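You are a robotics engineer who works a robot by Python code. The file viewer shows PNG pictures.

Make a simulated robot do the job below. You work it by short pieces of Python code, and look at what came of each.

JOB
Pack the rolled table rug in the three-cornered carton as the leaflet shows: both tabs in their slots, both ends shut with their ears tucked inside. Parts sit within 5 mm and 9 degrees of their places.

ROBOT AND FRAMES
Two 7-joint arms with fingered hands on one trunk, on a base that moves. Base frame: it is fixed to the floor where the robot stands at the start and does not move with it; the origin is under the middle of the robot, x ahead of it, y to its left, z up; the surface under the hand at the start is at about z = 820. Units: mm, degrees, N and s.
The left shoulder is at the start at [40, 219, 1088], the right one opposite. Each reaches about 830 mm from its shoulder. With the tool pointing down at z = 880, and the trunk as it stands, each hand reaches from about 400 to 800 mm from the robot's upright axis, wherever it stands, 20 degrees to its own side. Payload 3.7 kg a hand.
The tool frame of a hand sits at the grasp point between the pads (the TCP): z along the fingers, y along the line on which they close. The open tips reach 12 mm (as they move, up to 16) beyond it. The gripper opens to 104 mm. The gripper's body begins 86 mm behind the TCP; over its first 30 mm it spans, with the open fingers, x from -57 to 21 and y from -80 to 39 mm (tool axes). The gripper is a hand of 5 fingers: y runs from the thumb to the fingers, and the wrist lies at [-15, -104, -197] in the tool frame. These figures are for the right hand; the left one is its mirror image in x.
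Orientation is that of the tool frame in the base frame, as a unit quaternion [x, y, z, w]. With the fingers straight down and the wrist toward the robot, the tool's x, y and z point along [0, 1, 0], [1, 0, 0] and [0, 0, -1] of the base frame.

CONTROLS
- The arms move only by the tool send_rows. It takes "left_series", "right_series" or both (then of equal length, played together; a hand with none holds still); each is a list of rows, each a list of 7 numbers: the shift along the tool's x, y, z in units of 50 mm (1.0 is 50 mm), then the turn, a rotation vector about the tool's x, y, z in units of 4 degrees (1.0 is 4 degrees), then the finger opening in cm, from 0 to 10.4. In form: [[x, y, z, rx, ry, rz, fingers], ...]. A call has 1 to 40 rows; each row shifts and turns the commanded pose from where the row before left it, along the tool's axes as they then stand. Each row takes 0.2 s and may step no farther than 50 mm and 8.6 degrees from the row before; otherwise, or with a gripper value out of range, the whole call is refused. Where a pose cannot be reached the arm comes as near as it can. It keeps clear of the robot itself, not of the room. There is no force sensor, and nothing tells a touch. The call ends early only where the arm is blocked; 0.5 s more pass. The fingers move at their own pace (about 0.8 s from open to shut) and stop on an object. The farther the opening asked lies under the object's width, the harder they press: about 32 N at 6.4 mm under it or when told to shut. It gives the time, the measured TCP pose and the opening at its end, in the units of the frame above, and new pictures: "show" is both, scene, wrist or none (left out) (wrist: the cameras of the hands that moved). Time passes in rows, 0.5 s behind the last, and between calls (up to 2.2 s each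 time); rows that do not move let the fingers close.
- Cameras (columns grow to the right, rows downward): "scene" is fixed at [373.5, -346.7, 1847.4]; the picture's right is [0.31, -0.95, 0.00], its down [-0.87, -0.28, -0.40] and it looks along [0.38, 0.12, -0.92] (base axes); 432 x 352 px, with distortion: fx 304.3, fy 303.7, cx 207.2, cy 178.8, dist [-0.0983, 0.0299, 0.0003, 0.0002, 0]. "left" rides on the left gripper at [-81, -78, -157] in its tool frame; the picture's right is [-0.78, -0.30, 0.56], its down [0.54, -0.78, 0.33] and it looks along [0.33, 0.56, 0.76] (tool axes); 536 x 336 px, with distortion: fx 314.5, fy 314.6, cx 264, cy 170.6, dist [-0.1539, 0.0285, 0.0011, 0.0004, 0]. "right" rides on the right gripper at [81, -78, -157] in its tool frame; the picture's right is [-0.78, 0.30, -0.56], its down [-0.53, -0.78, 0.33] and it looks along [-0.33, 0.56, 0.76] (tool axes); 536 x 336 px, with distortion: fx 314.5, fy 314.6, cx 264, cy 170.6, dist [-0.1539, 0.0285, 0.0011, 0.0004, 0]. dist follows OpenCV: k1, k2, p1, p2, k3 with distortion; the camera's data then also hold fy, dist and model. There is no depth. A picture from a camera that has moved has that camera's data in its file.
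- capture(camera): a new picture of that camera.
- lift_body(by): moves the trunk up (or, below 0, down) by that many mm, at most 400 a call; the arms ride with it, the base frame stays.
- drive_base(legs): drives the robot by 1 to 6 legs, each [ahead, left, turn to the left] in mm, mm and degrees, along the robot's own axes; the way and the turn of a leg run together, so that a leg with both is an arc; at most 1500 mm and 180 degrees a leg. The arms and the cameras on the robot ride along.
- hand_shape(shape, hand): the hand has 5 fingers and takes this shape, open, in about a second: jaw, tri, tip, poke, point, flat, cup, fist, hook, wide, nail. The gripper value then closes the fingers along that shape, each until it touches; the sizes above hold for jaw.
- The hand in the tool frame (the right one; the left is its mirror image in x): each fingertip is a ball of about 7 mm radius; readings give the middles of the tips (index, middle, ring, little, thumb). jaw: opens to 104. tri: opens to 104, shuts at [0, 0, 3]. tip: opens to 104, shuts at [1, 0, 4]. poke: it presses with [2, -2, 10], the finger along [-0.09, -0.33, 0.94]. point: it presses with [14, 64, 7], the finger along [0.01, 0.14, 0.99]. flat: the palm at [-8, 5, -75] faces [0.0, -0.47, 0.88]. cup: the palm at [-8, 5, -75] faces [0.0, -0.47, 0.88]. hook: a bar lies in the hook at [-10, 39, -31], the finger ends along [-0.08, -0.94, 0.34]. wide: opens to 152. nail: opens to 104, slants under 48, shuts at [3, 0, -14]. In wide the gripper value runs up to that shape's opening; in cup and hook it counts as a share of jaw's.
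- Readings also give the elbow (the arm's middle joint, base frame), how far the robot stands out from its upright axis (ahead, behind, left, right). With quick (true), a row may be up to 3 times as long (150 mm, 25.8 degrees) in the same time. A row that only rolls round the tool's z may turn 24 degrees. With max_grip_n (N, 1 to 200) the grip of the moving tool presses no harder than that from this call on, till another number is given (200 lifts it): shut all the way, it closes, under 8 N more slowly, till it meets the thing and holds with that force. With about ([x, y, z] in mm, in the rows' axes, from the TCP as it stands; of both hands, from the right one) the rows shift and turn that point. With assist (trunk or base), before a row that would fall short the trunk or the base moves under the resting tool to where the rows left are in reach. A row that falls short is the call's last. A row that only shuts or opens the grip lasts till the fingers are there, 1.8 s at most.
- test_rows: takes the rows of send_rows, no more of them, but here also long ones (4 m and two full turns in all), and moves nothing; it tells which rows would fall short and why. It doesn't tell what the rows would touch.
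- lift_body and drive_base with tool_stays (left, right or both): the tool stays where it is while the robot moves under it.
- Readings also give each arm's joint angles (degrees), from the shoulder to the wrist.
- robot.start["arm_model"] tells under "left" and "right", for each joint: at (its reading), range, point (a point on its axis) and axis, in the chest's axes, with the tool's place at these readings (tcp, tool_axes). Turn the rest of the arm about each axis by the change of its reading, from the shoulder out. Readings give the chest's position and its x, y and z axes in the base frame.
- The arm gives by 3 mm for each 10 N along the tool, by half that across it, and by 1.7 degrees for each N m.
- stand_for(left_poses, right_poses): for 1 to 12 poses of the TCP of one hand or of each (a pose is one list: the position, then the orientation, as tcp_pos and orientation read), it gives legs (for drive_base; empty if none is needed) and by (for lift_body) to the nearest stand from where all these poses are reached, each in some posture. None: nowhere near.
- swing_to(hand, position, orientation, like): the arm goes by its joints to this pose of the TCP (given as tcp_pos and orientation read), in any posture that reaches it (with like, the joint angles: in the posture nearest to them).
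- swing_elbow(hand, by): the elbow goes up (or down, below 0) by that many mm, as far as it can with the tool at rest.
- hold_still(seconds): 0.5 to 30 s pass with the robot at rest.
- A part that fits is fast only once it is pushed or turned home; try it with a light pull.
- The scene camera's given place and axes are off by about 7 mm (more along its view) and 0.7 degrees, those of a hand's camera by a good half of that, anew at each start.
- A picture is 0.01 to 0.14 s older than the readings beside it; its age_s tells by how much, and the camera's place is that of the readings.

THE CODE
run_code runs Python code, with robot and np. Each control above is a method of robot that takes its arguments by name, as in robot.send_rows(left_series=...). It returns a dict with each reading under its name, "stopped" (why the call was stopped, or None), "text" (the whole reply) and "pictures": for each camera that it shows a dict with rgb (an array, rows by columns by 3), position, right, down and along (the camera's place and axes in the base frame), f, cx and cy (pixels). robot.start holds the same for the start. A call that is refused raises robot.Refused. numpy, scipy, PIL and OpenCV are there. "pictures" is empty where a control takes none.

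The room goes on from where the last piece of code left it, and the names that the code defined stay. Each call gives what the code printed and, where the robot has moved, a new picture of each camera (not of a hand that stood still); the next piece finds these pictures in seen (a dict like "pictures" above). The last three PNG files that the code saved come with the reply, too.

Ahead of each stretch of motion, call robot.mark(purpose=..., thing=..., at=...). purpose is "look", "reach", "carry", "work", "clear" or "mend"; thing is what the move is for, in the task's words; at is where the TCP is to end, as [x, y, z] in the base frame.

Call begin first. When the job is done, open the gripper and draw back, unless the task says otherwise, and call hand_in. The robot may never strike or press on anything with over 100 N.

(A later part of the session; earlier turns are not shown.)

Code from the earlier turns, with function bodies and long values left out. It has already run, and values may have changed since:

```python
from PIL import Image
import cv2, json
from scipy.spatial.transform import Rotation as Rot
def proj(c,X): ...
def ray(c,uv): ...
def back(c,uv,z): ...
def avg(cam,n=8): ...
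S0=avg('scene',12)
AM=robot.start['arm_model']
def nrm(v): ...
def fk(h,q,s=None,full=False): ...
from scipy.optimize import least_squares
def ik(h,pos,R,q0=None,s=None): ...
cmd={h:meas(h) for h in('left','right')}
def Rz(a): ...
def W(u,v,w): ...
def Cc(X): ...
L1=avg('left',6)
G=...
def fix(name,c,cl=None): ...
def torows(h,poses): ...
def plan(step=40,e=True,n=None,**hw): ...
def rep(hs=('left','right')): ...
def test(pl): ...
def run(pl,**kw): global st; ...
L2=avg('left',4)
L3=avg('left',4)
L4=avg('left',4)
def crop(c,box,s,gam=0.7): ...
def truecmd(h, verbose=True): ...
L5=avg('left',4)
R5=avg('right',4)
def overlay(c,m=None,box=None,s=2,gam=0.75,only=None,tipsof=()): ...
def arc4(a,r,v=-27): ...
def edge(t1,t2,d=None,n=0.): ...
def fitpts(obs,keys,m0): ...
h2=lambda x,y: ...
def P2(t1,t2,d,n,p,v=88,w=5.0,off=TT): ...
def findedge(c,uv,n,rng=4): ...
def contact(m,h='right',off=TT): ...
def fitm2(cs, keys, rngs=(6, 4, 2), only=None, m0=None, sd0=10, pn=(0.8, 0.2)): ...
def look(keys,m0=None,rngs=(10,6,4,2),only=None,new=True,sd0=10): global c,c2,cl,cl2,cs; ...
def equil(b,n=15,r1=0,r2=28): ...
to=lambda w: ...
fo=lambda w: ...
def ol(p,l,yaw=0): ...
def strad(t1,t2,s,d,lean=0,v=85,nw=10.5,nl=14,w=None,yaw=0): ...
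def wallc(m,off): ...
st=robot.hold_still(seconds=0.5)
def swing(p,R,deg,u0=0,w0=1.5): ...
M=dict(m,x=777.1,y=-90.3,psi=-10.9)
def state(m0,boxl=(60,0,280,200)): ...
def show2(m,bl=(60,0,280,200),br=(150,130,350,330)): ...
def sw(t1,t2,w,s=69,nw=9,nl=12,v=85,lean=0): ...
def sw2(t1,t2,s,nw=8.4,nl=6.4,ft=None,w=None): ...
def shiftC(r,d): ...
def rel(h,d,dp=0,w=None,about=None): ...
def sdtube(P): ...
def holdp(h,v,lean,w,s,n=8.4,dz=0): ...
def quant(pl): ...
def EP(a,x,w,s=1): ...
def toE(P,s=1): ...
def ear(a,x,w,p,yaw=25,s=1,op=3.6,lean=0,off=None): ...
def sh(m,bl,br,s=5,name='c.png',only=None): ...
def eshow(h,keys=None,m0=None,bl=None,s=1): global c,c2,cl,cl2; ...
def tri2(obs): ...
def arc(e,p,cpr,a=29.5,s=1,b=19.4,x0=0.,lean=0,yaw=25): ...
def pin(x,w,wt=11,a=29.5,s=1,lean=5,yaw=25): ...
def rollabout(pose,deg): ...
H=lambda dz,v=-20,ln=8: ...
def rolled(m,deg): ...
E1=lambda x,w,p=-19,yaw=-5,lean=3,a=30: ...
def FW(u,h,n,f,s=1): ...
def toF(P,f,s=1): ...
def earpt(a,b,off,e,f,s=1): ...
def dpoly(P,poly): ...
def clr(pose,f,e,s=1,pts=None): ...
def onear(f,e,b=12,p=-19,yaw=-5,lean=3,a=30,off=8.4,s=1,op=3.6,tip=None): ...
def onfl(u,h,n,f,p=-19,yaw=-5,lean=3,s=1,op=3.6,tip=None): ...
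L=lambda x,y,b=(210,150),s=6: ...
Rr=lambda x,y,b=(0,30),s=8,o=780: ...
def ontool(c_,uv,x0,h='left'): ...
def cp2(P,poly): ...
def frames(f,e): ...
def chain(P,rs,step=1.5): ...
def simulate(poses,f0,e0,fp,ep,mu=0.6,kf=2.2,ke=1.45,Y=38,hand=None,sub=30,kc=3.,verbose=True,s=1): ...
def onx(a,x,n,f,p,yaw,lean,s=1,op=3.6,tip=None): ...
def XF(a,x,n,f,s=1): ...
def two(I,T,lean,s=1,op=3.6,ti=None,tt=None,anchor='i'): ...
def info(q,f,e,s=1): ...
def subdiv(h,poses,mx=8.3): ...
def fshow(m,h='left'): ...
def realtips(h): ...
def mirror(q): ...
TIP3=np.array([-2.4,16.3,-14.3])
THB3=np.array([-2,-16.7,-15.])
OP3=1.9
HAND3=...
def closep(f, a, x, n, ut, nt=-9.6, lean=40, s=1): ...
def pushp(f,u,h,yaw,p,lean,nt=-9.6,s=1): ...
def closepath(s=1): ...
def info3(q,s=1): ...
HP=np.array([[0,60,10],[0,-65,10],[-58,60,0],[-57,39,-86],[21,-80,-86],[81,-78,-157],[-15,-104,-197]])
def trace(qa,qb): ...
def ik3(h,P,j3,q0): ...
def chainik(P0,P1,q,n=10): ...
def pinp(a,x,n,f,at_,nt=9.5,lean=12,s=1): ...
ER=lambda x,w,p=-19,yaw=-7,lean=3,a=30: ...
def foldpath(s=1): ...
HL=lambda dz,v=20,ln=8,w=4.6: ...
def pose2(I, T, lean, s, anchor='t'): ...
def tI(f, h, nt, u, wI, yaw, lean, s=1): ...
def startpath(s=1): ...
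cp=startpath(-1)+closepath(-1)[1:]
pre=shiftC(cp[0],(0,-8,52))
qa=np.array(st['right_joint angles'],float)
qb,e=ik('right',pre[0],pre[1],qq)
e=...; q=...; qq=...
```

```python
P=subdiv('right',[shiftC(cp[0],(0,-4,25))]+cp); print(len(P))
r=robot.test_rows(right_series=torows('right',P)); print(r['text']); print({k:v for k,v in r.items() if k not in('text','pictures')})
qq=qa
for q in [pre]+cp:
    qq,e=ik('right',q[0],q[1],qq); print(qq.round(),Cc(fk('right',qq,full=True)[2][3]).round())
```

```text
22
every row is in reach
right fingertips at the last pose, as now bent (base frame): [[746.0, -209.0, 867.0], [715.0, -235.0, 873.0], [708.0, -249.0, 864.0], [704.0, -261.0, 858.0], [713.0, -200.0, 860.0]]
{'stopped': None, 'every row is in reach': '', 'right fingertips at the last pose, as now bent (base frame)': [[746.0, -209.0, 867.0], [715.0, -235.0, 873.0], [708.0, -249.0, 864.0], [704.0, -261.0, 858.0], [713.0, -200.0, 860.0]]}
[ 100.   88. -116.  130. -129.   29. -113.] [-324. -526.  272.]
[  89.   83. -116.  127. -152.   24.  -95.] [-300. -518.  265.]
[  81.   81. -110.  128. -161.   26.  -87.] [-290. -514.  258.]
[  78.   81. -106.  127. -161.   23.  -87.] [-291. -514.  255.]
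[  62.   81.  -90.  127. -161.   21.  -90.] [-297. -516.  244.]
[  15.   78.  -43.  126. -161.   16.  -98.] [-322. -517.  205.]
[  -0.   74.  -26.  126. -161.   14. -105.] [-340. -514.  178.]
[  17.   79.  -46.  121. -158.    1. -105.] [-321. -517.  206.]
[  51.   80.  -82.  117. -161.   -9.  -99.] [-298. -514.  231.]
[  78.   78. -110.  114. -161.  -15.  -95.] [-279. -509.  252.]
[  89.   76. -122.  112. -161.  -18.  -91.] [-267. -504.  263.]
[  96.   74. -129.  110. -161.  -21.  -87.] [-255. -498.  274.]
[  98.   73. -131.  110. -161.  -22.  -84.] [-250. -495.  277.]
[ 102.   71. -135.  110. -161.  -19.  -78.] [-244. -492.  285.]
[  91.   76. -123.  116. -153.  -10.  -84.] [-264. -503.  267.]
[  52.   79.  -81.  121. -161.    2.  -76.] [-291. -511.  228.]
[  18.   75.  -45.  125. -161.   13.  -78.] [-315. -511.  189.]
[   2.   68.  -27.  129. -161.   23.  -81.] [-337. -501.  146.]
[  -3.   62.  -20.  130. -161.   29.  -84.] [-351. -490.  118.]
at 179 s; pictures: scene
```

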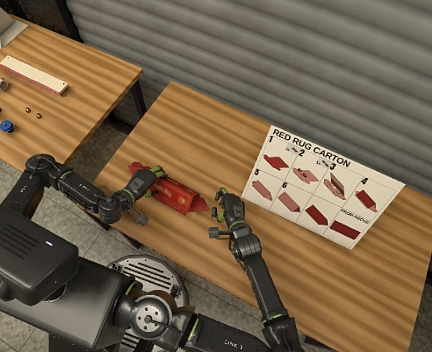

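```python
def ikj3(h,q,j3,q0):
    rg=np.array(AM[h]['range'],float); rg[4]=[-400,400]; rg[6]=[-400,400]
    def f(x):
        p,Rt=fk(h,x); return np.r_[p-q[0],np.degrees(Rot.from_matrix(Rt@q[1].T).as_rotvec())*3,(x[2]-j3)*1,(x-q0)*0.003]
    r=least_squares(f,np.clip(q0,rg[:,0]+1.1,rg[:,1]-1.1),bounds=(rg[:,0]+1,rg[:,1]-1)); return r.x,np.linalg.norm(r.fun[:6])
for j3 in (-135,-100,-40,-15,0,15):
    qq=np.array([-j3-20,75,j3,125,-130,25,-100.]); o=[]
    for q in cp[::2]+cp[-1:]:
        qq,e=ikj3('right',q,j3,qq); o.append(f"({qq[0]:.0f},{qq[1]:.0f}|{qq[4]:.0f},{qq[5]:.0f},{qq[6]:.0f}{'!' if e>.5 else ''} w{Cc(fk('right',qq,full=True)[2][3])[2]:.0f})")
    print(j3,' '.join(o))
```

```text
-135 (106,81|-157,23,-88 w279) (104,78|-172,22,-73 w280) (100,79|-210,18,-40 w274) (97,79|-262,15,6 w271) (99,75|-320,18,67 w276) (101,73|-335,22,88 w281) (102,71|-341,19,102 w285) (100,75|-257,11,25 w278) (97,74|-216,29,-8 w273) (96,73|-213,34,-9 w272)
-100 (74,84|-149,25,-99 w256) (72,81|-159,24,-90 w251) (68,82|-192,16,-61 w247) (66,81|-260,9,1 w245) (69,79|-349,15,93 w243) (71,77|-365,20,114 w242) (73,76|-376,19,132 w243) (69,79|-399,-3,164! w243) (66,78|-384,-24,155 w238) (65,77|-383,-30,156 w234)
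-40 (18,81|-139,30,-114 w218) (17,77|-144,29,-112 w200) (13,78|-159,16,-101 w202) (12,78|-119,3,-145 w199) (17,74|-42,18,-221 w185) (21,71|-47,27,-211 w174) (23,70|-56,29,-195 w169) (17,74|-103,11,-139 w183) (12,73|-175,21,-63 w175) (12,72|-180,27,-58 w168)
-15 (-2,71|-132,38,-128 w168) (-1,66|-134,38,-131 w140) (-5,67|-135,24,-132 w146) (-6,67|-98,15,-172 w144) (1,63|-68,30,-201 w124) (5,59|-69,40,-197 w108) (8,57|-75,44,-184 w101) (-0,61|-101,26,-149 w118) (-5,59|-146,27,-102 w107) (-6,57|-154,31,-94 w97)
0 (-7,54|-128,53,-145 w86) (-6,47|-129,54,-149 w58) (-10,49|-123,39,-156 w66) (-10,50|-100,33,-179 w70) (-3,46|-84,47,-194 w56) (2,43|-83,57,-191 w44) (5,41|-88,61,-181 w38) (-4,43|-105,45,-157 w44) (-9,39|-131,42,-131 w28) (-10,36|-138,44,-125 w18)
15 (-50,109|-182,21,-55 w329) (-54,114|-202,24,-34 w340) (-57,113|-230,27,-12 w328) (-60,113|-260,29,12 w323) (-60,117|-291,31,45 w333) (-60,121|-300,34,61 w343) (-59,123|-300,31,70 w349) (-59,119|-259,28,36 w340) (-61,121|-229,41,16 w339) (-62,123|-224,47,15 w340)
at 179 s; pictures: none, as the robot has not moved
```

```python
pre=shiftC(closepath(-1)[0],(-8,-40,56))
qb,e=ik('right',pre[0],pre[1],np.array([61,88,-91,124,-15,-8,120.])); print('pre',qb.round(),round(e,2),Cc(pre[0]).round())
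trace(qa,qb)
def handpts(q):
    p,R,pts=fk('right',q,full=True); return Cc(p+HP@R.T)
# distance to the leaflet's plane region (left edge and to the right of it)
A_=np.array([37,-250,2.]);B_=np.array([195,-245,266.])
def dleaf(X):
    t=np.clip(((X-A_)@(B_-A_))/((B_-A_)@(B_-A_)),0,1); Q=A_+t[:,None]*(B_-A_); d=X-Q; d[:,1]=np.maximum(d[:,1],0); return np.linalg.norm(d,axis=1).min()
print([round(dleaf(handpts(qa+(qb-qa)*t))) for t in np.linspace(0,1,21)])
```

```text
pre [ 58.  93. -83. 129.  -5.  -6. 111.] 0.01 [ -30. -189.   66.]
0.0 tcp [ -41. -189.   87.] min w 61.0 max u 35.0 cam [-156. -240.  234.] elbow [-365. -534.  264.]
0.1 tcp [ -45. -170.  109.] min w 56.0 max u 15.0 cam [-116. -262.  264.] elbow [-364. -534.  266.]
0.2 tcp [ -37. -164.  132.] min w 52.0 max u 16.0 cam [ -75. -300.  263.] elbow [-364. -534.  268.]
0.3 tcp [ -21. -170.  146.] min w 65.0 max u 15.0 cam [ -49. -341.  231.] elbow [-362. -534.  269.]
0.4 tcp [  -3. -183.  147.] min w 86.0 max u 13.0 cam [ -48. -368.  178.] elbow [-361. -534.  271.]
0.5 tcp [   9. -198.  134.] min w 87.0 max u 26.0 cam [ -72. -373.  123.] elbow [-360. -534.  272.]
0.6 tcp [  11. -210.  113.] min w 85.0 max u 38.0 cam [-115. -354.   85.] elbow [-359. -533.  274.]
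0.7 tcp [   4. -214.   90.] min w 77.0 max u 23.0 cam [-159. -317.   77.] elbow [-357. -533.  275.]
0.8 tcp [  -9. -209.   72.] min w 40.0 max u 41.0 cam [-188. -276.  101.] elbow [-355. -533.  275.]
0.9 tcp [ -22. -199.   65.] min w 21.0 max u 52.0 cam [-191. -246.  145.] elbow [-354. -533.  276.]
1.0 tcp [ -30. -189.   66.] min w 30.0 max u 49.0 cam [-168. -238.  192.] elbow [-352. -532.  276.]
[48, 57, 69, 84, 100, 109, 109, 109, 110, 111, 107, 86, 71, 60, 55, 56, 62, 74, 61, 48, 38]
at 179 s; pictures: none, as the robot has not moved
```

```python
robot.mark(purpose='reach',thing='right end flap',at=[float(x) for x in cp[0][0]])
st=robot.swing_to(hand='right',position=[float(x) for x in pre[0]],orientation=[float(x) for x in Rot.from_matrix(pre[1]).as_quat()],like=[float(x) for x in qb])
print(st['text'][:600]); cmd['right']=(pre[0],pre[1]); rep(['right','left'])
print(realtips('right'))
truecmd('right')
P=subdiv('right',[shiftC(cp[0],(0,-4,20))]+cp); r=robot.test_rows(right_series=torows('right',P)); print(r['text'])
c=fix('right',avg('right',4)); Image.fromarray(crop(c,(0,0,536,336),2,0.5)).save('a.png')
```

```text
t: 184.0
left_tcp_pos: [728.3, -63.5, 863.5]
left_orientation: [0.753, 0.611, 0.098, 0.223]
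left_width: 47.2
left_shape: tri
left_fingertips: [[-9.2, 30.6, 3.8], [9.3, 31.4, 3.6], [25.3, -5.2, -64.4], [36.6, -5.9, -69.8], [-0.3, -31.6, 3.3]]
left_joint angles: [64.1, 21.5, -90.3, 127.3, 0.3, -90.5, 91.1]
left_elbow: [618.2, 296.2, 964.7]
right_tcp_pos: [714.9, -273.0, 884.7]
right_orientation: [0.584, 0.741, 0.327, -0.048]
right_width: 18.7
right_shape: nail
right_fingertips: [[2.6, 17.3, -13.9], [-9.5, -2.8, -46.7], [-25.2, -7.1, -54.9], [-37.1, -7.9, -61.8], [2.0, -17.1, -14.7]]
right_joint 
right C [ -30.2 -188.9   66.2] err [-0.6  0.2  0.1] rot [0.1 0.1 0.3] w 18.7 q [ 70.  93. -95. 129.   0.  -6. 105.]
left C [-53.6  19.7  45. ] err [-0.5 -0.2  5.8] rot [-0.1 -0.5  0.2] w 47.2 q [ 64.  22. -90. 127.   0. -90.  91.]
[[  3.1  16.8 -13.9]
 [ -8.9  -2.9 -46.6]
 [-25.2  -6.8 -54.7]
 [-36.7  -8.3 -61.8]
 [  2.1 -17.  -14.8]]
right true cmd [ -29.8 -188.9   66.2] mine [ -29.6 -189.1   66.1] meas [ -30.2 -188.9   66.2]
every row is in reach
right fingertips at the last pose, as now bent (base frame): [[746.0, -210.0, 866.0], [715.0, -236.0, 872.0], [708.0, -250.0, 863.0], [705.0, -262.0, 858.0], [713.0, -201.0, 860.0]]
at 184 s; pictures: scene, right, a.png
```

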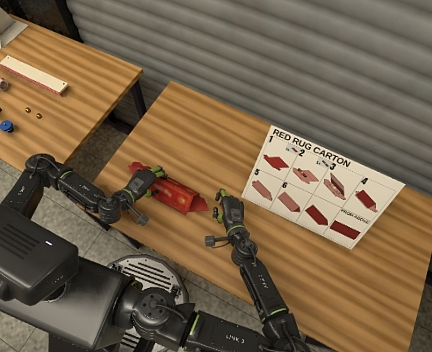

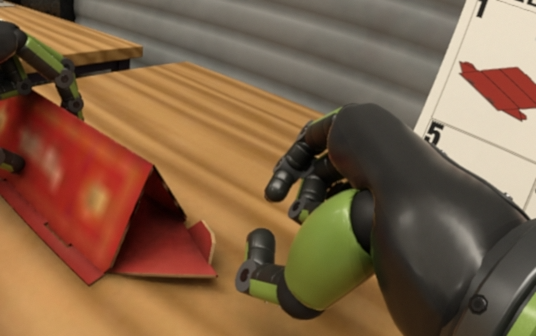

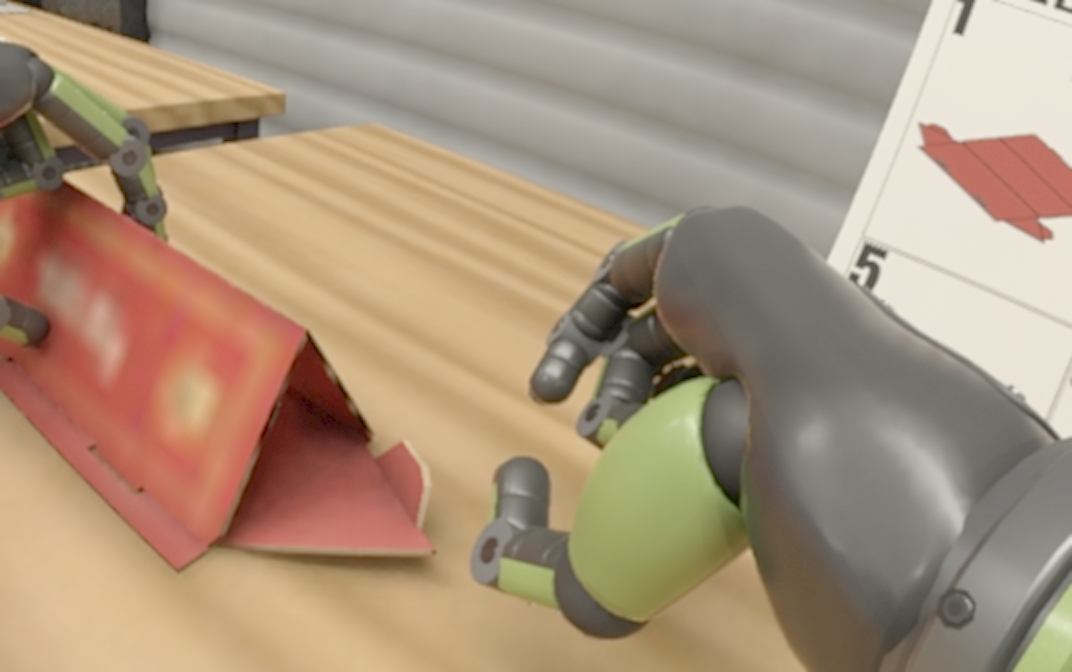

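```python
import types,os
names=[k for k,v in globals().items() if not k.startswith('_') and not isinstance(v,types.ModuleType)]
print(names)
print(sorted(os.listdir('.'))[:80])
```

```text
['robot', 'seen', 'P', 'k', 'v', 'up', 'Rot', 'Kd', 'Rc', 'proj', 'ray', 'back', 'tri', 'avg', 'ortho', 'S0', 'R0', 'L0', 'n', 'c', 'src', 'W', 'H', 'M', 'px', 'pts', 'z', 'AM', 'st', 'nrm', 'fk', 'least_squares', 'ik', 'h', 'meas', 'cmd', 'wid', 'DOWN', 'Rx', 'Ry', 'Rz', 'CO', 'PSI', 'Cc', 'ori', 's2', 'p', 'o', 'q', 'e', 'views', 'r', 'S1', 'R1', 'L1', 'map_coordinates', 'gaussian_filter', 'G', 'cal', 'fix', 'flat_edges', 'gW', 'NS', 'samples', 'redmap', 'findedge', 'fitflat', 'softl1', 'KEYS', 'orthoC', 'Slerp', 'CubicSpline', 'PchipInterpolator', 'sync', 'dense', 'torows', 'ease', 'plan', 'rep', 'test', 'run', 'shape', 'pl', 'L2', 'oldW', 'L3', 'a', 'L4', 'R2', 'tips', 'draw_tips', 'crop', 'cf', 'box', 'im', 'R', 'intool', 'O', 'snap', 'IT', 'at', 'truecmd', 'Gs', 'L5', 'R5', 'S5', 'pl0', 'cl', 'Rprev', 'arc', 'ths', 'WH', 'rotabout', 'polys', 'overlay', 'msamp', 'fitm', 'cs', 't', 'm', 'setframe', 'pL', 'NT', 'arc2', 'arc3', 'm1', 'm2', 'mL', 'RL', 'RL2', 'lw', 'look', 'arc4', 't1', 'b', 'edge', 'EP', 'e0', 'off', 'yaw0', 'rows', 't2', 'mR', 'mm', 't0', 'A1', 'F', 'mr', 'u', 'OL', 'LT', 'JT', 'OR', 'mz', 'P2', 'm0', 'Mold', 'fitpts', 'h2', 'obs', 'uv', 'm_', 'FT', 'TT', 'contact', 'fitm2', 'cl2', 'c2', 'fo', 'to', 'F0', 'ft', 'F1', 'minimize', 'equil', 'T0', 'd', 'T1', 'nm', 'cc', 'Po', 'PV', 'Q', 'ol', 'WS', 'SEP', 'strad', 'Tn', 'full', 'wallc', 'cprev', 'swing', 'p0', 'R0_', 'piv', 'l', 'R1_', 'p1', 'ws', 'state', 'f', 'ims', 'show2', 'seq', 'brentq', 'sw', 'sw2', 'shiftC', 'rel', 'sdtube', 's', 'lean', 'holdp', 'wp', 'l0', 'l1', 'wl', 'quant', 'c3', 'toE', 'ITL', 'ear', 'sh',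 'X', 'eshow', 'uvl', 'uvr', 'tri2', 'res', 'r_', 'A', 'B', 'pin', 'go', 'rr', 'wr', 'pr', 'rollabout', 'w_', 's_', 'ln', 'h0', 'pp', 'R_', 'ridge', 'll', 'rolled', 'E1', 'FW', 'toF', 'earpt', 'dpoly', 'NP', 'clr', 'onear', 'up_', 'hp', 'onfl', 'L', 'Rr', 'ontool', 'x0', 'FL', 'EA', 'cp2', 'frames', 'chain', 'HAND', 'simulate', 'real', 'mu', 'TIP', 'onx', 'cur', 'path', 'ke', 'THB', 'XF', 'two', 'pinp', 'info', 'TIP2', 'THB2', 'HAND2', 'foldpath', 'subdiv', 'COR', 'fshow', 'T', 'f0', 'fp_', 'realtips', 'mirror', 'HL', 'ready', 'seqR', 'seqL', 'TIP3', 'THB3', 'OP3', 'HAND3', 'closep', 'pushp', 'closepath', 'info3', 'cp', 'HP', 'trace', 'A_', 'B_', 'qa', 'qb', 'e2', 'ik3', 'cpR', 'q0', 'j3', 'qq', 'jj', 'q00', 'chainik', 'up1', 'pt', 'yw', 'w', 'hold', 'OP2', 'kw', 'ER', 'upR', 'dnR', 'pR', 'CR', 'hL0', 'hLp', 'hLr', 'en', 'base', 'more', 'out', 'pre', 'i', 'flip', 'n0', 'pose2', 'q2', 'tI', 'startpath', 'log', 'ikj3', 'handpts', 'dleaf']
['.link', '.mark', '.new', '.shown', 'a.png', 'b.png', 'c.png', 'now.json', 'pics', 'printed.txt']
at 184 s; pictures: none, as the robot has not moved
```

```python
print(len(os.listdir('pics')), sorted(os.listdir('pics'))[:10])
ims=[]
for nm_ in ['S5','L5','R5','S1','L1','R1']:
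    o_=globals()[nm_]
    if isinstance(o_,dict) and 'rgb' in o_: print(nm_,o_['rgb'].shape,np.round(o_['position']))
Image.fromarray(np.vstack([crop(L5,(0,0,536,336),2,0.8),crop(R5,(0,0,536,336),2,0.8)])).save('a.png')
Image.fromarray(crop(S0,(110,110,420,290),5,0.8)).save('b.png')
```

```text
2358 ['000_left.json', '000_left.png', '000_right.json', '000_right.png', '000_scene.json', '000_scene.png', '001_left.json', '001_left.png', '001_right.json', '001_right.png']
S5 (352, 432, 3) [ 374. -347. 1847.]
L5 (336, 536, 3) [ 684. -176. 1001.]
R5 (336, 536, 3) [ 891. -141.  994.]
S1 (352, 432, 3) [ 374. -347. 1847.]
L1 (336, 536, 3) [ 743.  -27. 1278.]
R1 (336, 536, 3) [ 616. -194. 1260.]
at 184 s; pictures: a.png, b.png
```

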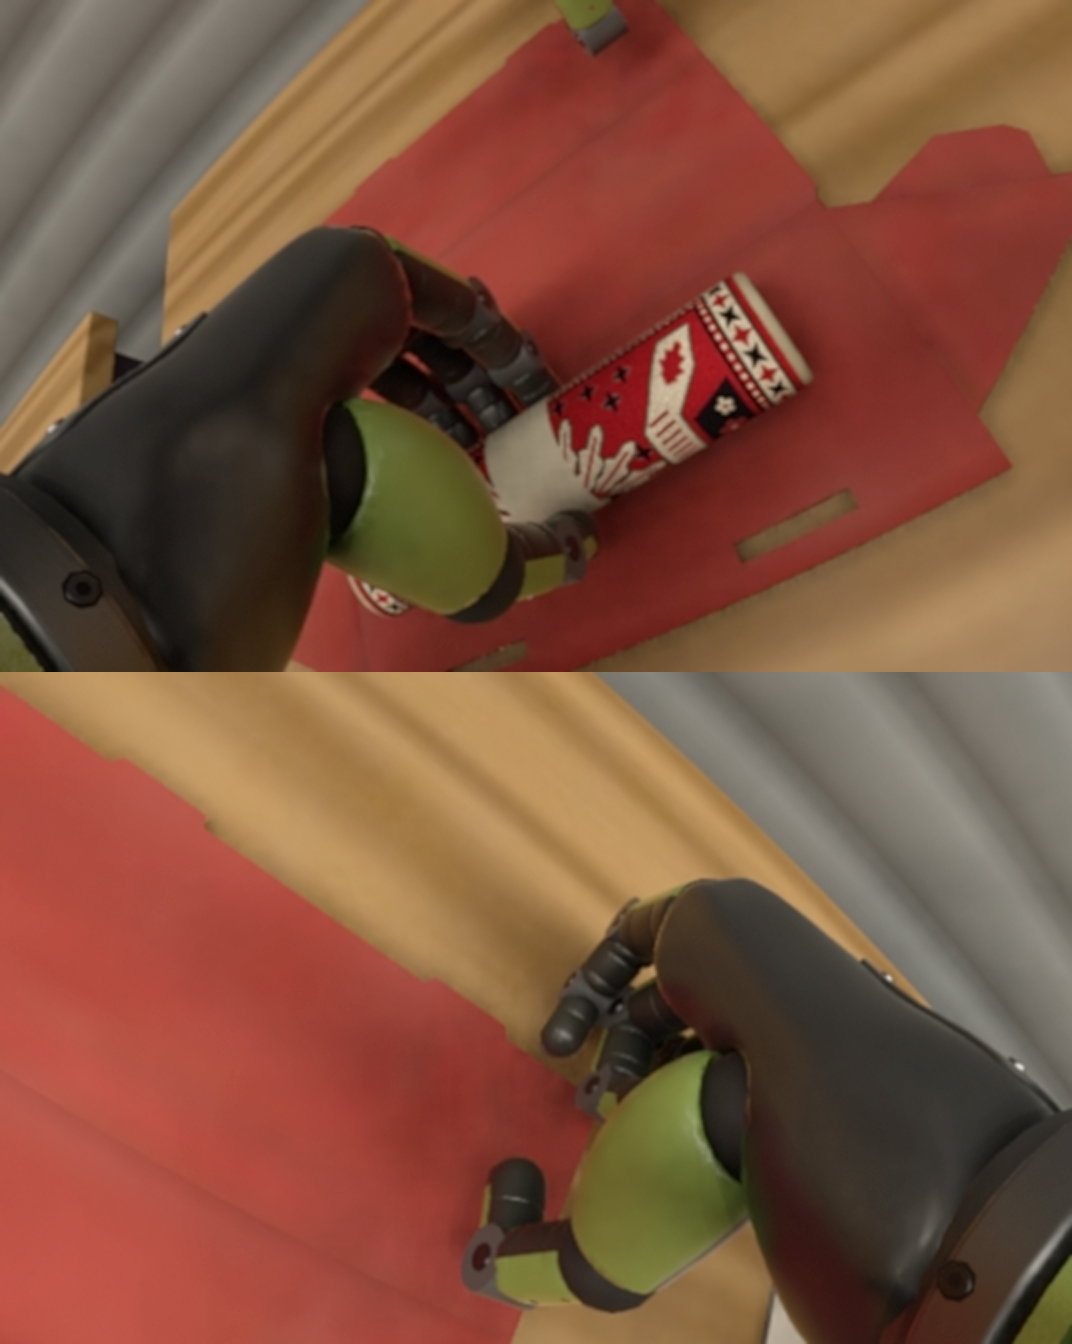

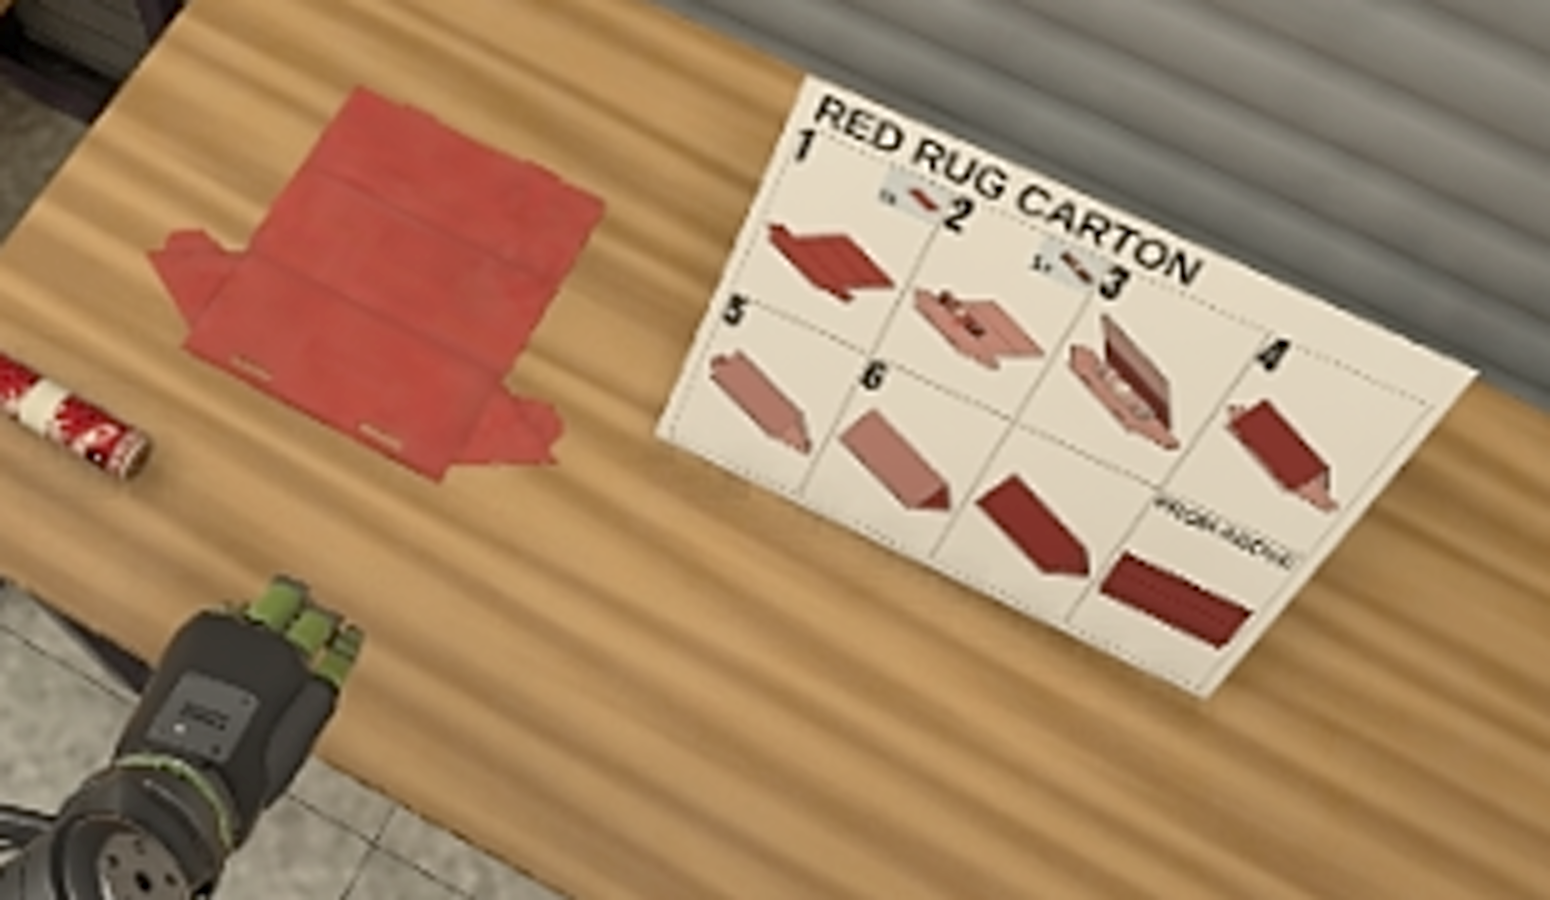

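```python
c5=fix('left',L5)
Image.fromarray(crop(c5,(260,120,420,270),7,0.7)).save('a.png')
def plane(c,a,b):
    r=ray(c,np.array([a,b],float)); return nrm(np.cross(r[0],r[1]))
n1=plane(c5,(280,192.5),(367.5,135.5)); n2=plane(c5,(300,251.5),(406,191))
ax=nrm(np.cross(n1,n2)); print('axis',ax)
mid=ray(c5,np.array([[340,190.]]))[0]; n1*=np.sign(n1@mid); n2*=np.sign(n2@mid)
# centre X: n1.(X-c)=r, n2.(X-c)=r, X_z-r=821, y fixed
A=np.array([[*n1,-1],[*n2,-1],[0,0,1,-1],[0,1,0,0]]); b=[n1@c5['position'],n2@c5['position'],821.0,-150]
sol=np.linalg.solve(A,b); print(sol)
rr_=sol[3]
for uv in [(371,136),(406,190)]:
    r_=ray(c5,np.array([uv],float))[0]; 
    t=np.linalg.lstsq(np.c_[r_,-ax],sol[:3]-c5['position'],rcond=None)[0]; X=c5['position']+r_*t[0]
    print(uv,Rz(G['psi']).T@(X-[G['x'],G['y'],G['z']]))
```

```text
axis [0.18655527 0.98243889 0.00330913]
[ 768.84840394 -150.          839.13557749   18.13557749]
(371, 136) [-23.70165405 -78.30889746  29.85188054]
(406, 190) [-54.81672292 -78.75304154  15.21549306]
at 184 s; pictures: a.png
```

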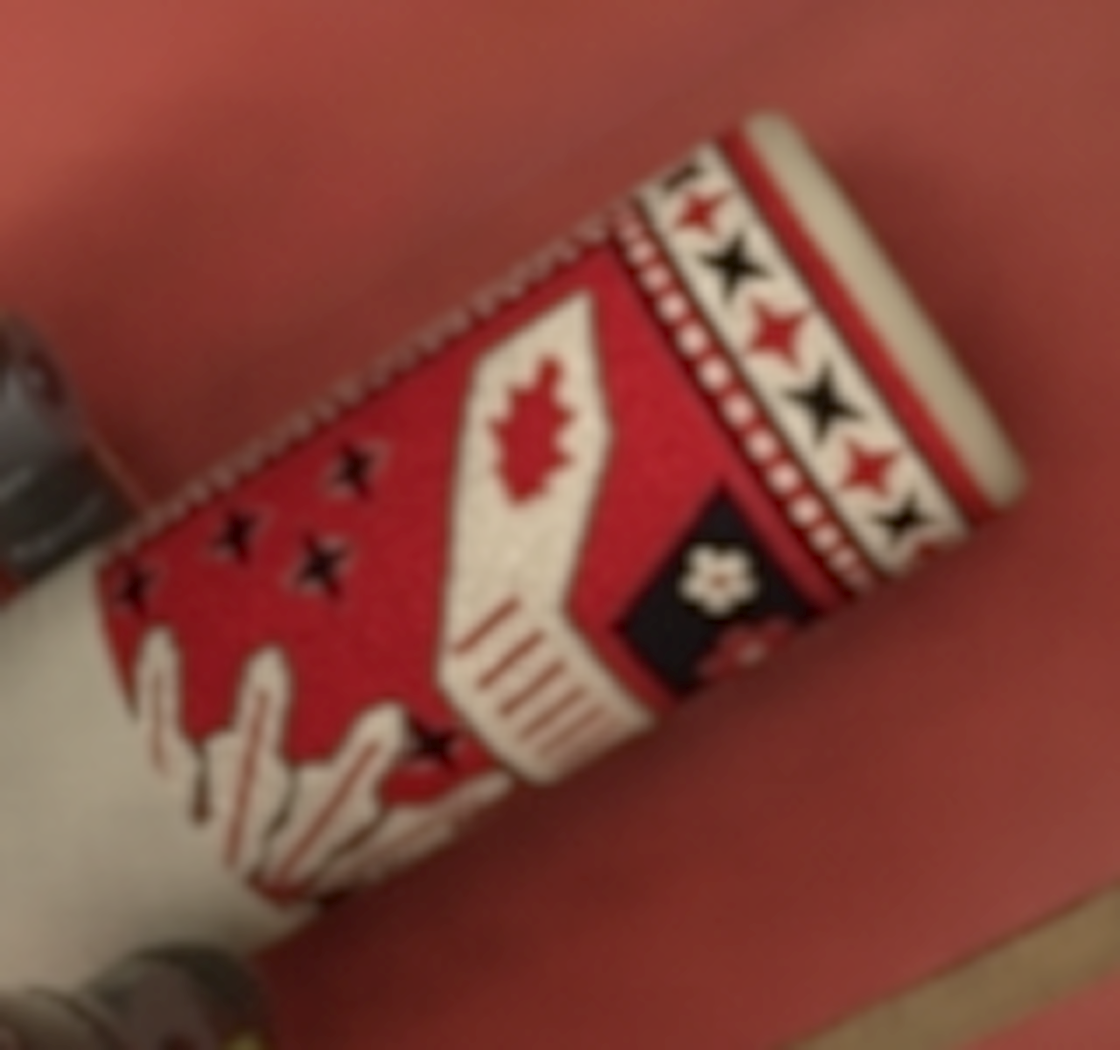

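```python
def rugvis(cam,s=-1,u0=-42):
    th=np.radians(np.arange(0,360,10)); X=np.c_[u0+18*np.cos(th),np.full(36,s*78.5),20.5+18*np.sin(th)]
    t=(s*113.5-X[:,1])/(cam[1]-X[:,1]); Y=X+(cam-X)*t[:,None]
    ok=np.abs(Y[:,0]+41.6)<(73.4-Y[:,2])*0.554
    return ''.join('#' if o else '.' for o in ok)
camoff=np.array([81,-78,-157.])
print('now',rugvis(Cc(c['position'])), rugvis(Cc(c['position']),u0=-34))
for i,q in enumerate(cp[:10]): print(i,Cc(q[0]+q[1]@camoff).round(),rugvis(Cc(q[0]+q[1]@camoff)))
for yaw,lean,v,w in [(20,30,-200,25),(30,30,-200,25),(30,40,-195,25),(35,40,-195,25),(40,40,-195,25)]:
    q=(W(-28,v,w),ol(12,lean,yaw),OP3); print(yaw,lean,Cc(q[0]+q[1]@camoff).round(),rugvis(Cc(q[0]+q[1]@camoff))); info3(q,-1)
```

```text
now .................................... #.............................######
0 [-134. -194.  160.] ....................................
1 [-139. -180.  155.] ....................................
2 [-139. -182.  156.] ....................................
3 [-142. -185.  157.] ....................................
4 [-152. -193.  149.] ....................................
5 [-161. -196.  140.] ....................................
6 [-158. -214.  139.] ....................................
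7 [-150. -228.  140.] ##............................######
8 [-140. -234.  147.] ###.........................########
9 [-131. -235.  153.] ####.......................#########
20 30 [-131. -246.  181.] ####........................########
yaw 20 pitch 12 idx [ -14. -200.   42.] th [ -44. -212.   35.] tube gap {'idx': 80, 'th': 92, 'mid': 106, 'ring': 123} table gap {'idx': 34, 'th': 26, 'mid': 49, 'ring': 46} cam [-131. -246.  181.]
30 30 [-122. -264.  181.] ######....................##########
yaw 30 pitch 12 idx [ -14. -198.   42.] th [ -42. -215.   35.] tube gap {'idx': 76, 'th': 94, 'mid': 102, 'ring': 119} table gap {'idx': 34, 'th': 26, 'mid': 49, 'ring': 46} cam [-122. -264.  181.]
30 40 [-106. -285.  177.] ########...............#############
yaw 30 pitch 12 idx [ -13. -195.   41.] th [ -40. -212.   34.] tube gap {'idx': 74, 'th': 91, 'mid': 102, 'ring': 117} table gap {'idx': 33, 'th': 25, 'mid': 43, 'ring': 38} cam [-106. -285.  177.]
35 40 [ -98. -291.  177.] ########...............#############
yaw 35 pitch 12 idx [ -13. -193.   41.] th [ -39. -213.   34.] tube gap {'idx': 72, 'th': 92, 'mid': 99, 'ring': 113} table gap {'idx': 33, 'th': 25, 'mid': 43, 'ring': 38} cam [ -98. -291.  177.]
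40 40 [ -89. -297.  177.] #########.............##############
yaw 40 pitch 12 idx [ -13. -192.   41.] th [ -37. -213.   34.] tube gap {'idx': 70, 'th': 93, 'mid': 96, 'ring': 110} table gap {'idx': 33, 'th': 25, 'mid': 43, 'ring': 38} cam [ -89. -297.  177.]
at 184 s; pictures: none, as the robot has not moved
```

```python
wp=(W(-28,-197,22),ol(12,36,25),OP3); print(rugvis(Cc(wp[0]+wp[1]@camoff)))
robot.mark(purpose='reach',thing='right end flap',at=[float(x) for x in cp[0][0]])
pl=plan(step=25,right=[wp]); print(len(pl['right'])); pl['right']=subdiv('right',pl['right']); run(pl)
m=dict(M); m.update(fR=17,eR=76)
m=look(['x','y','psi','fR','eR'],m0=m,rngs=(5,3,2),sd0=10)
q=proj(c2,W(-42,-110,25))[0]; box=(int(q[0]-70),int(q[1]-70),int(q[0]+70),int(q[1]+70)); print(box)
Image.fromarray(np.hstack([crop(c2,box,6,0.45),overlay(c2,m,box,6,0.45)])).save('c.png')
```

```text
######...................###########
6
t 187.0 stopped None
right C [ -26.9 -197.5   22. ] err [ 1.1 -0.5  0. ] rot [ 0.1 -0.3 -0. ] w 18.7 q [-47. 101.  15. 114.  -2.  15. 118.]
[93, 124] med px 0.44 {'x': (777.1, 0.7), 'y': (-93.8, 0.8), 'psi': (-11.1, 0.1), 'fR': (16.3, 0.5), 'eR': (75.9, 1.1)}
(83, 90, 223, 230)
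at 187 s; pictures: scene, right, a.png, b.png, c.png
```

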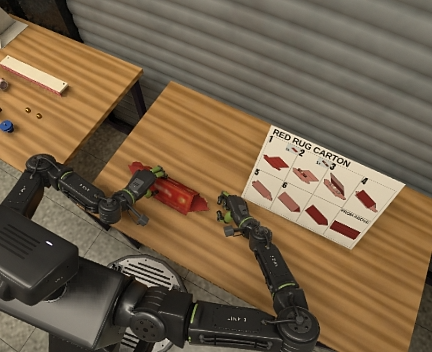

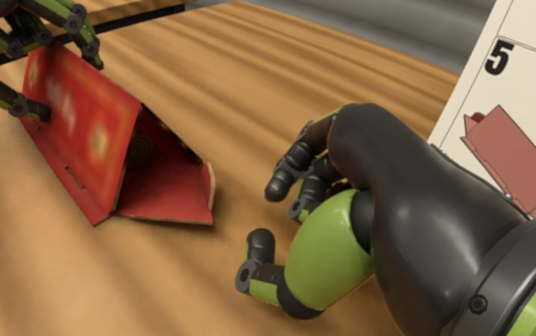

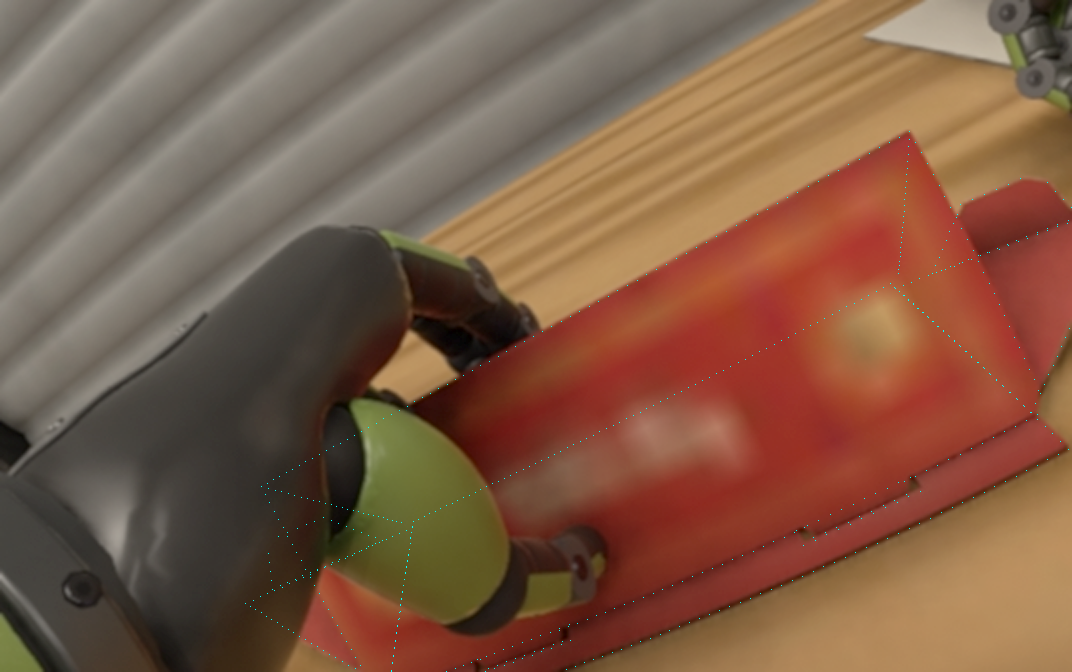

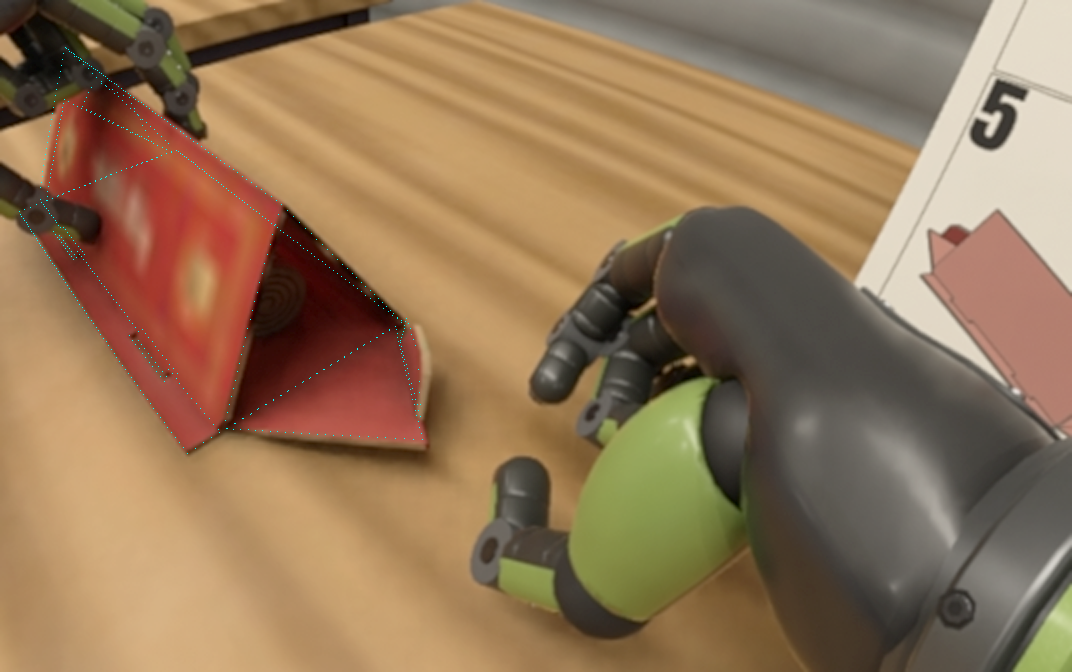

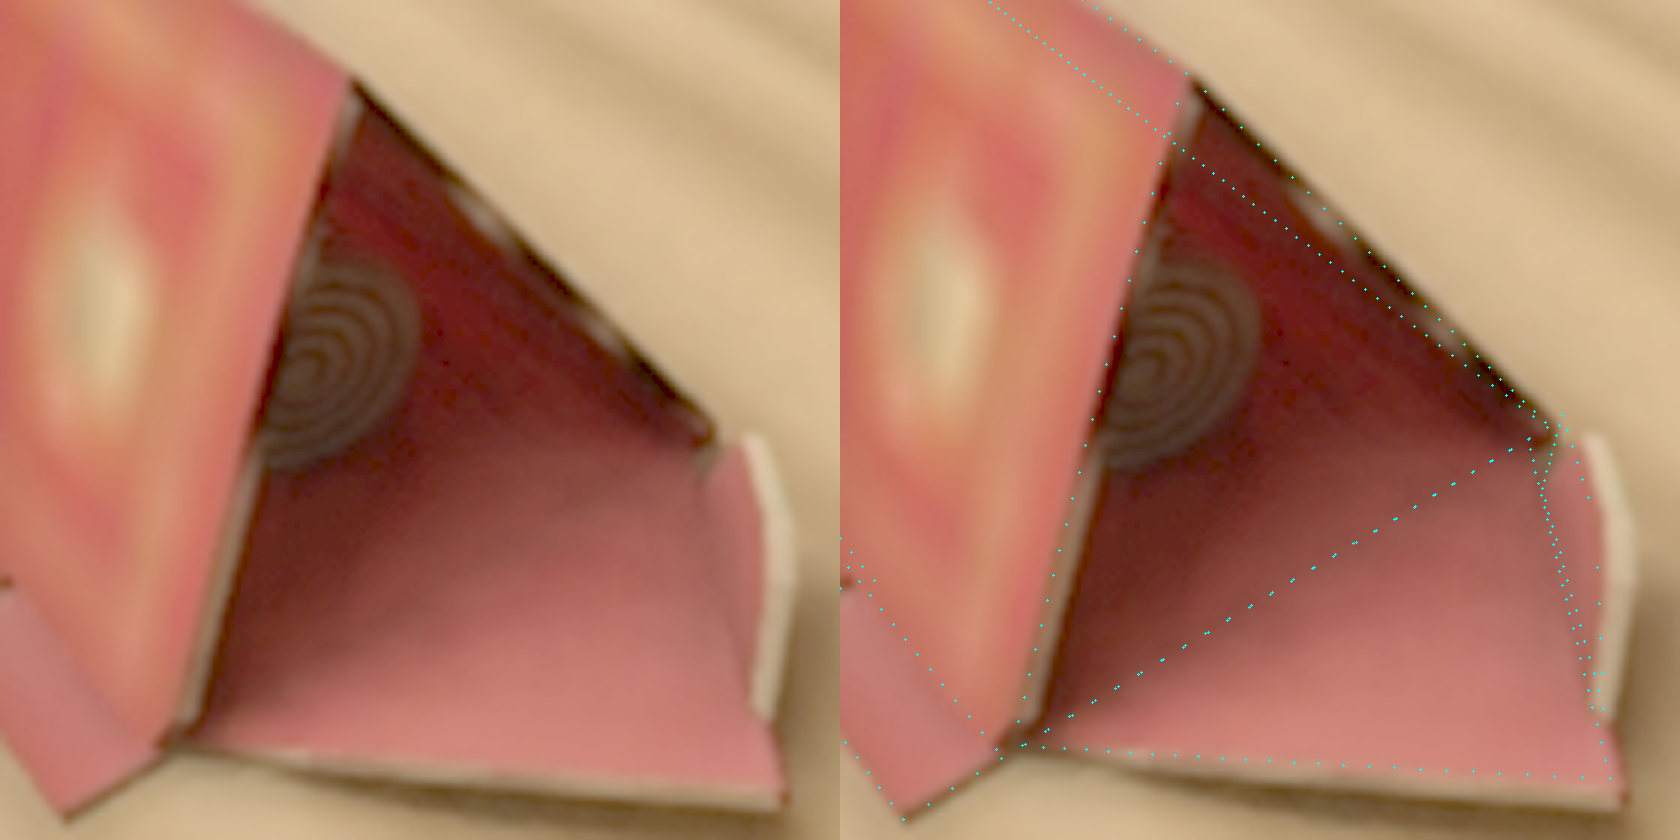

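```python
def Cm(X,m): return (np.array(X)-[m['x'],m['y'],m['z']])@Rz(m['psi'])
def Wm(X,m): return np.array(X,float)@Rz(m['psi']).T+[m['x'],m['y'],m['z']]
px_=lambda x,y:np.array([[box[0]+x/6-.5,box[1]+y/6-.5]])
for w_ in (20,20.5,21.5): print(w_,Cm(back(c2,px_(300,372),818.5+w_),m).round(1))
rim=np.vstack([px_(*p) for p in [(345,258),(395,272),(419,320),(410,385),(375,432),(330,460),(285,470)]])
def frim(x):
    r=ray(c2,rim); O=Cm(c2['position'],m); D=r@Rz(m['psi']); t=(x[1]-O[1])/D[:,1]; Y=O+D*t[:,None]
    return np.hypot(Y[:,0]-x[0],Y[:,2]-2.5-18)-x[2]
r_=least_squares(frim,[-42,-78,17]); print(r_.x.round(1),r_.fun.round(1))
im=overlay(c2,m,box,6,0.45)
th=np.radians(np.arange(0,360,10))
for u0,v0,col in [(-41.6,-78.5,(255,255,0)),(r_.x[0],r_.x[1],(0,255,0))]:
    for q in (proj(c2,Wm(np.c_[u0+18*np.cos(th),np.full(36,v0),20.5+18*np.sin(th)],m))+.5-box[:2])*6: cv2.circle(im,(int(q[0]),int(q[1])),2,col,-1)
Image.fromarray(im).save('c.png')
```

```text
20 [[-42.9 -83.7  20. ]]
20.5 [[-43.2 -84.3  20.5]]
21.5 [[-43.6 -85.5  21.5]]
[-40.8 -85.   15.1] [-0.   0.2 -0.3  0.1  0.1 -0.1 -0. ]
at 187 s; pictures: c.png
```

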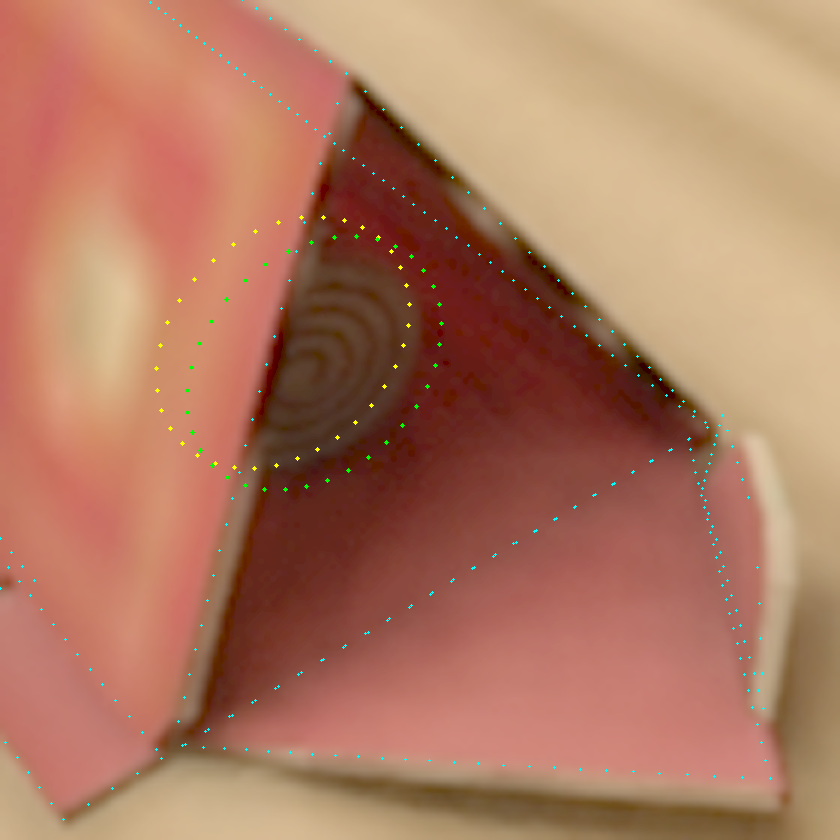

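```python
import json,glob
fs=sorted(glob.glob('pics/*.json'),key=lambda f:int(os.path.basename(f).split('_')[0]))
print(fs[-3:], json.load(open(fs[-1])))
L=[(f,json.load(open(f))) for f in fs]
keys=L[0][1].keys(); print(keys)
def loadc(f):
    d=json.load(open(f)); c=dict(d); c['rgb']=np.array(Image.open(f[:-5]+'.png').convert('RGB'))
    for k in('position','right','down','along'): c[k]=np.array(c[k],float)
    return c
ims=[crop(fix('left',x),(0,0,536,336),1,0.8) for x in (L1,L2,L3,L4)]
Image.fromarray(np.vstack([np.hstack(ims[:2]),np.hstack(ims[2:])])).save('a.png')
Image.fromarray(crop(c5,(150,260,240,330),10,0.7)).save('b.png')
```

```text
['pics/1191_scene.json', 'pics/1191_left.json', 'pics/1191_right.json'] {'position': [614.3, -335.9, 994.0], 'right': [0.5263, -0.8483, 0.0579], 'down': [-0.5529, -0.3931, -0.7348], 'along': [0.6461, 0.3547, -0.6759], 'f': 314.5, 'cx': 264.0, 'cy': 170.6, 'fy': 314.6, 'dist': [-0.1539, 0.0285, 0.0011, 0.0004, 0], 'model': 'radial', 'age_s': 0.021}
dict_keys(['position', 'right', 'down', 'along', 'f', 'cx', 'cy', 'fy', 'dist', 'model', 'age_s'])
at 187 s; pictures: a.png, b.png
```

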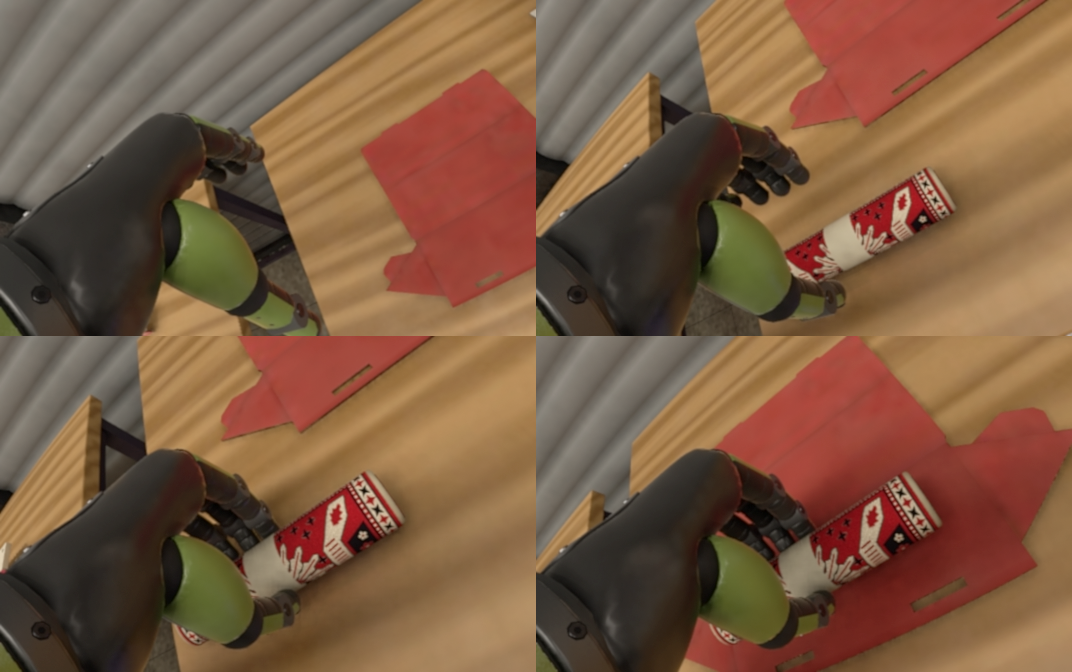

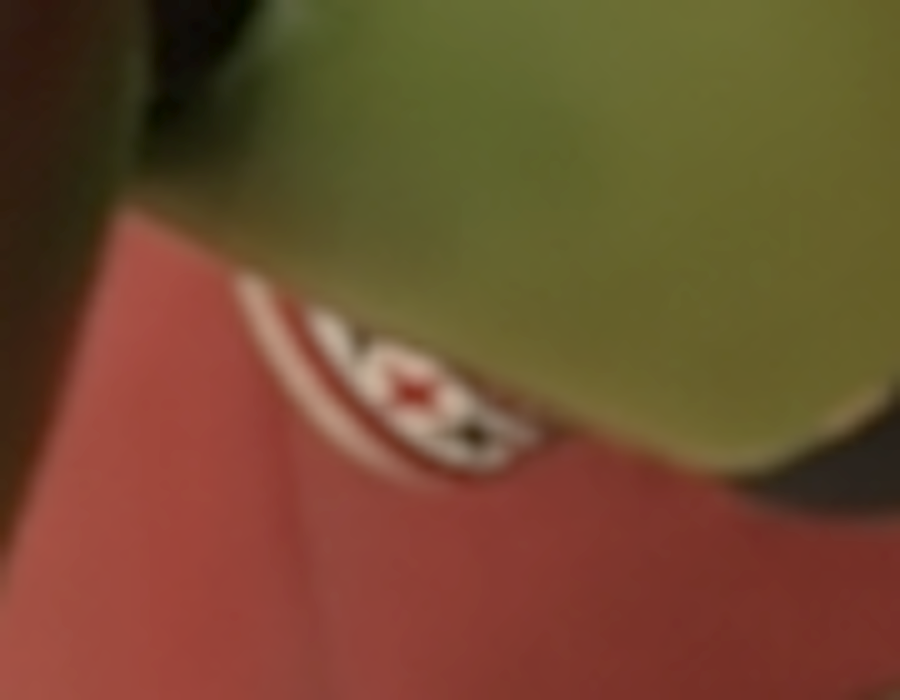

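```python
def cyl(c,uv,X0,ax,r):
    d=ray(c,np.array([uv],float))[0]; o=c['position']-X0; dp=d-ax*(d@ax); op=o-ax*(o@ax)
    a=dp@dp;b=2*dp@op;cc=op@op-r*r; t=(-b-np.sqrt(b*b-4*a*cc))/(2*a); return c['position']+d*t
Gm=dict(x=G['x'],y=G['y'],z=818.5,psi=G['psi'])
for nm_,uv in [('R stripe',(260+850/7-.5,120+315/7-.5)),('R edge',(260+895/7-.5,120+275/7-.5)),('L stripe',(182.5,297.5)),('L edge',(150+28.5-.5,260+38.5-.5)),('band R',(260+160/7-.5,120+745/7-.5))]:
    X=cyl(c5,uv,sol[:3],ax,sol[3]); print(nm_,Cm(X,Gm).round(1),round((X-sol[:3])@ax,1))
```

```text
R stripe [-45.3 -75.2  37.2] -35.5
R edge [-44.6 -79.3  37.5] -39.6
L stripe [-55.5  73.7  32.8] 113.6
L edge [-54.7  77.   33.7] 116.9
band R [-47.2 -14.   37.2] 25.8
at 187 s; pictures: none, as the robot has not moved
```

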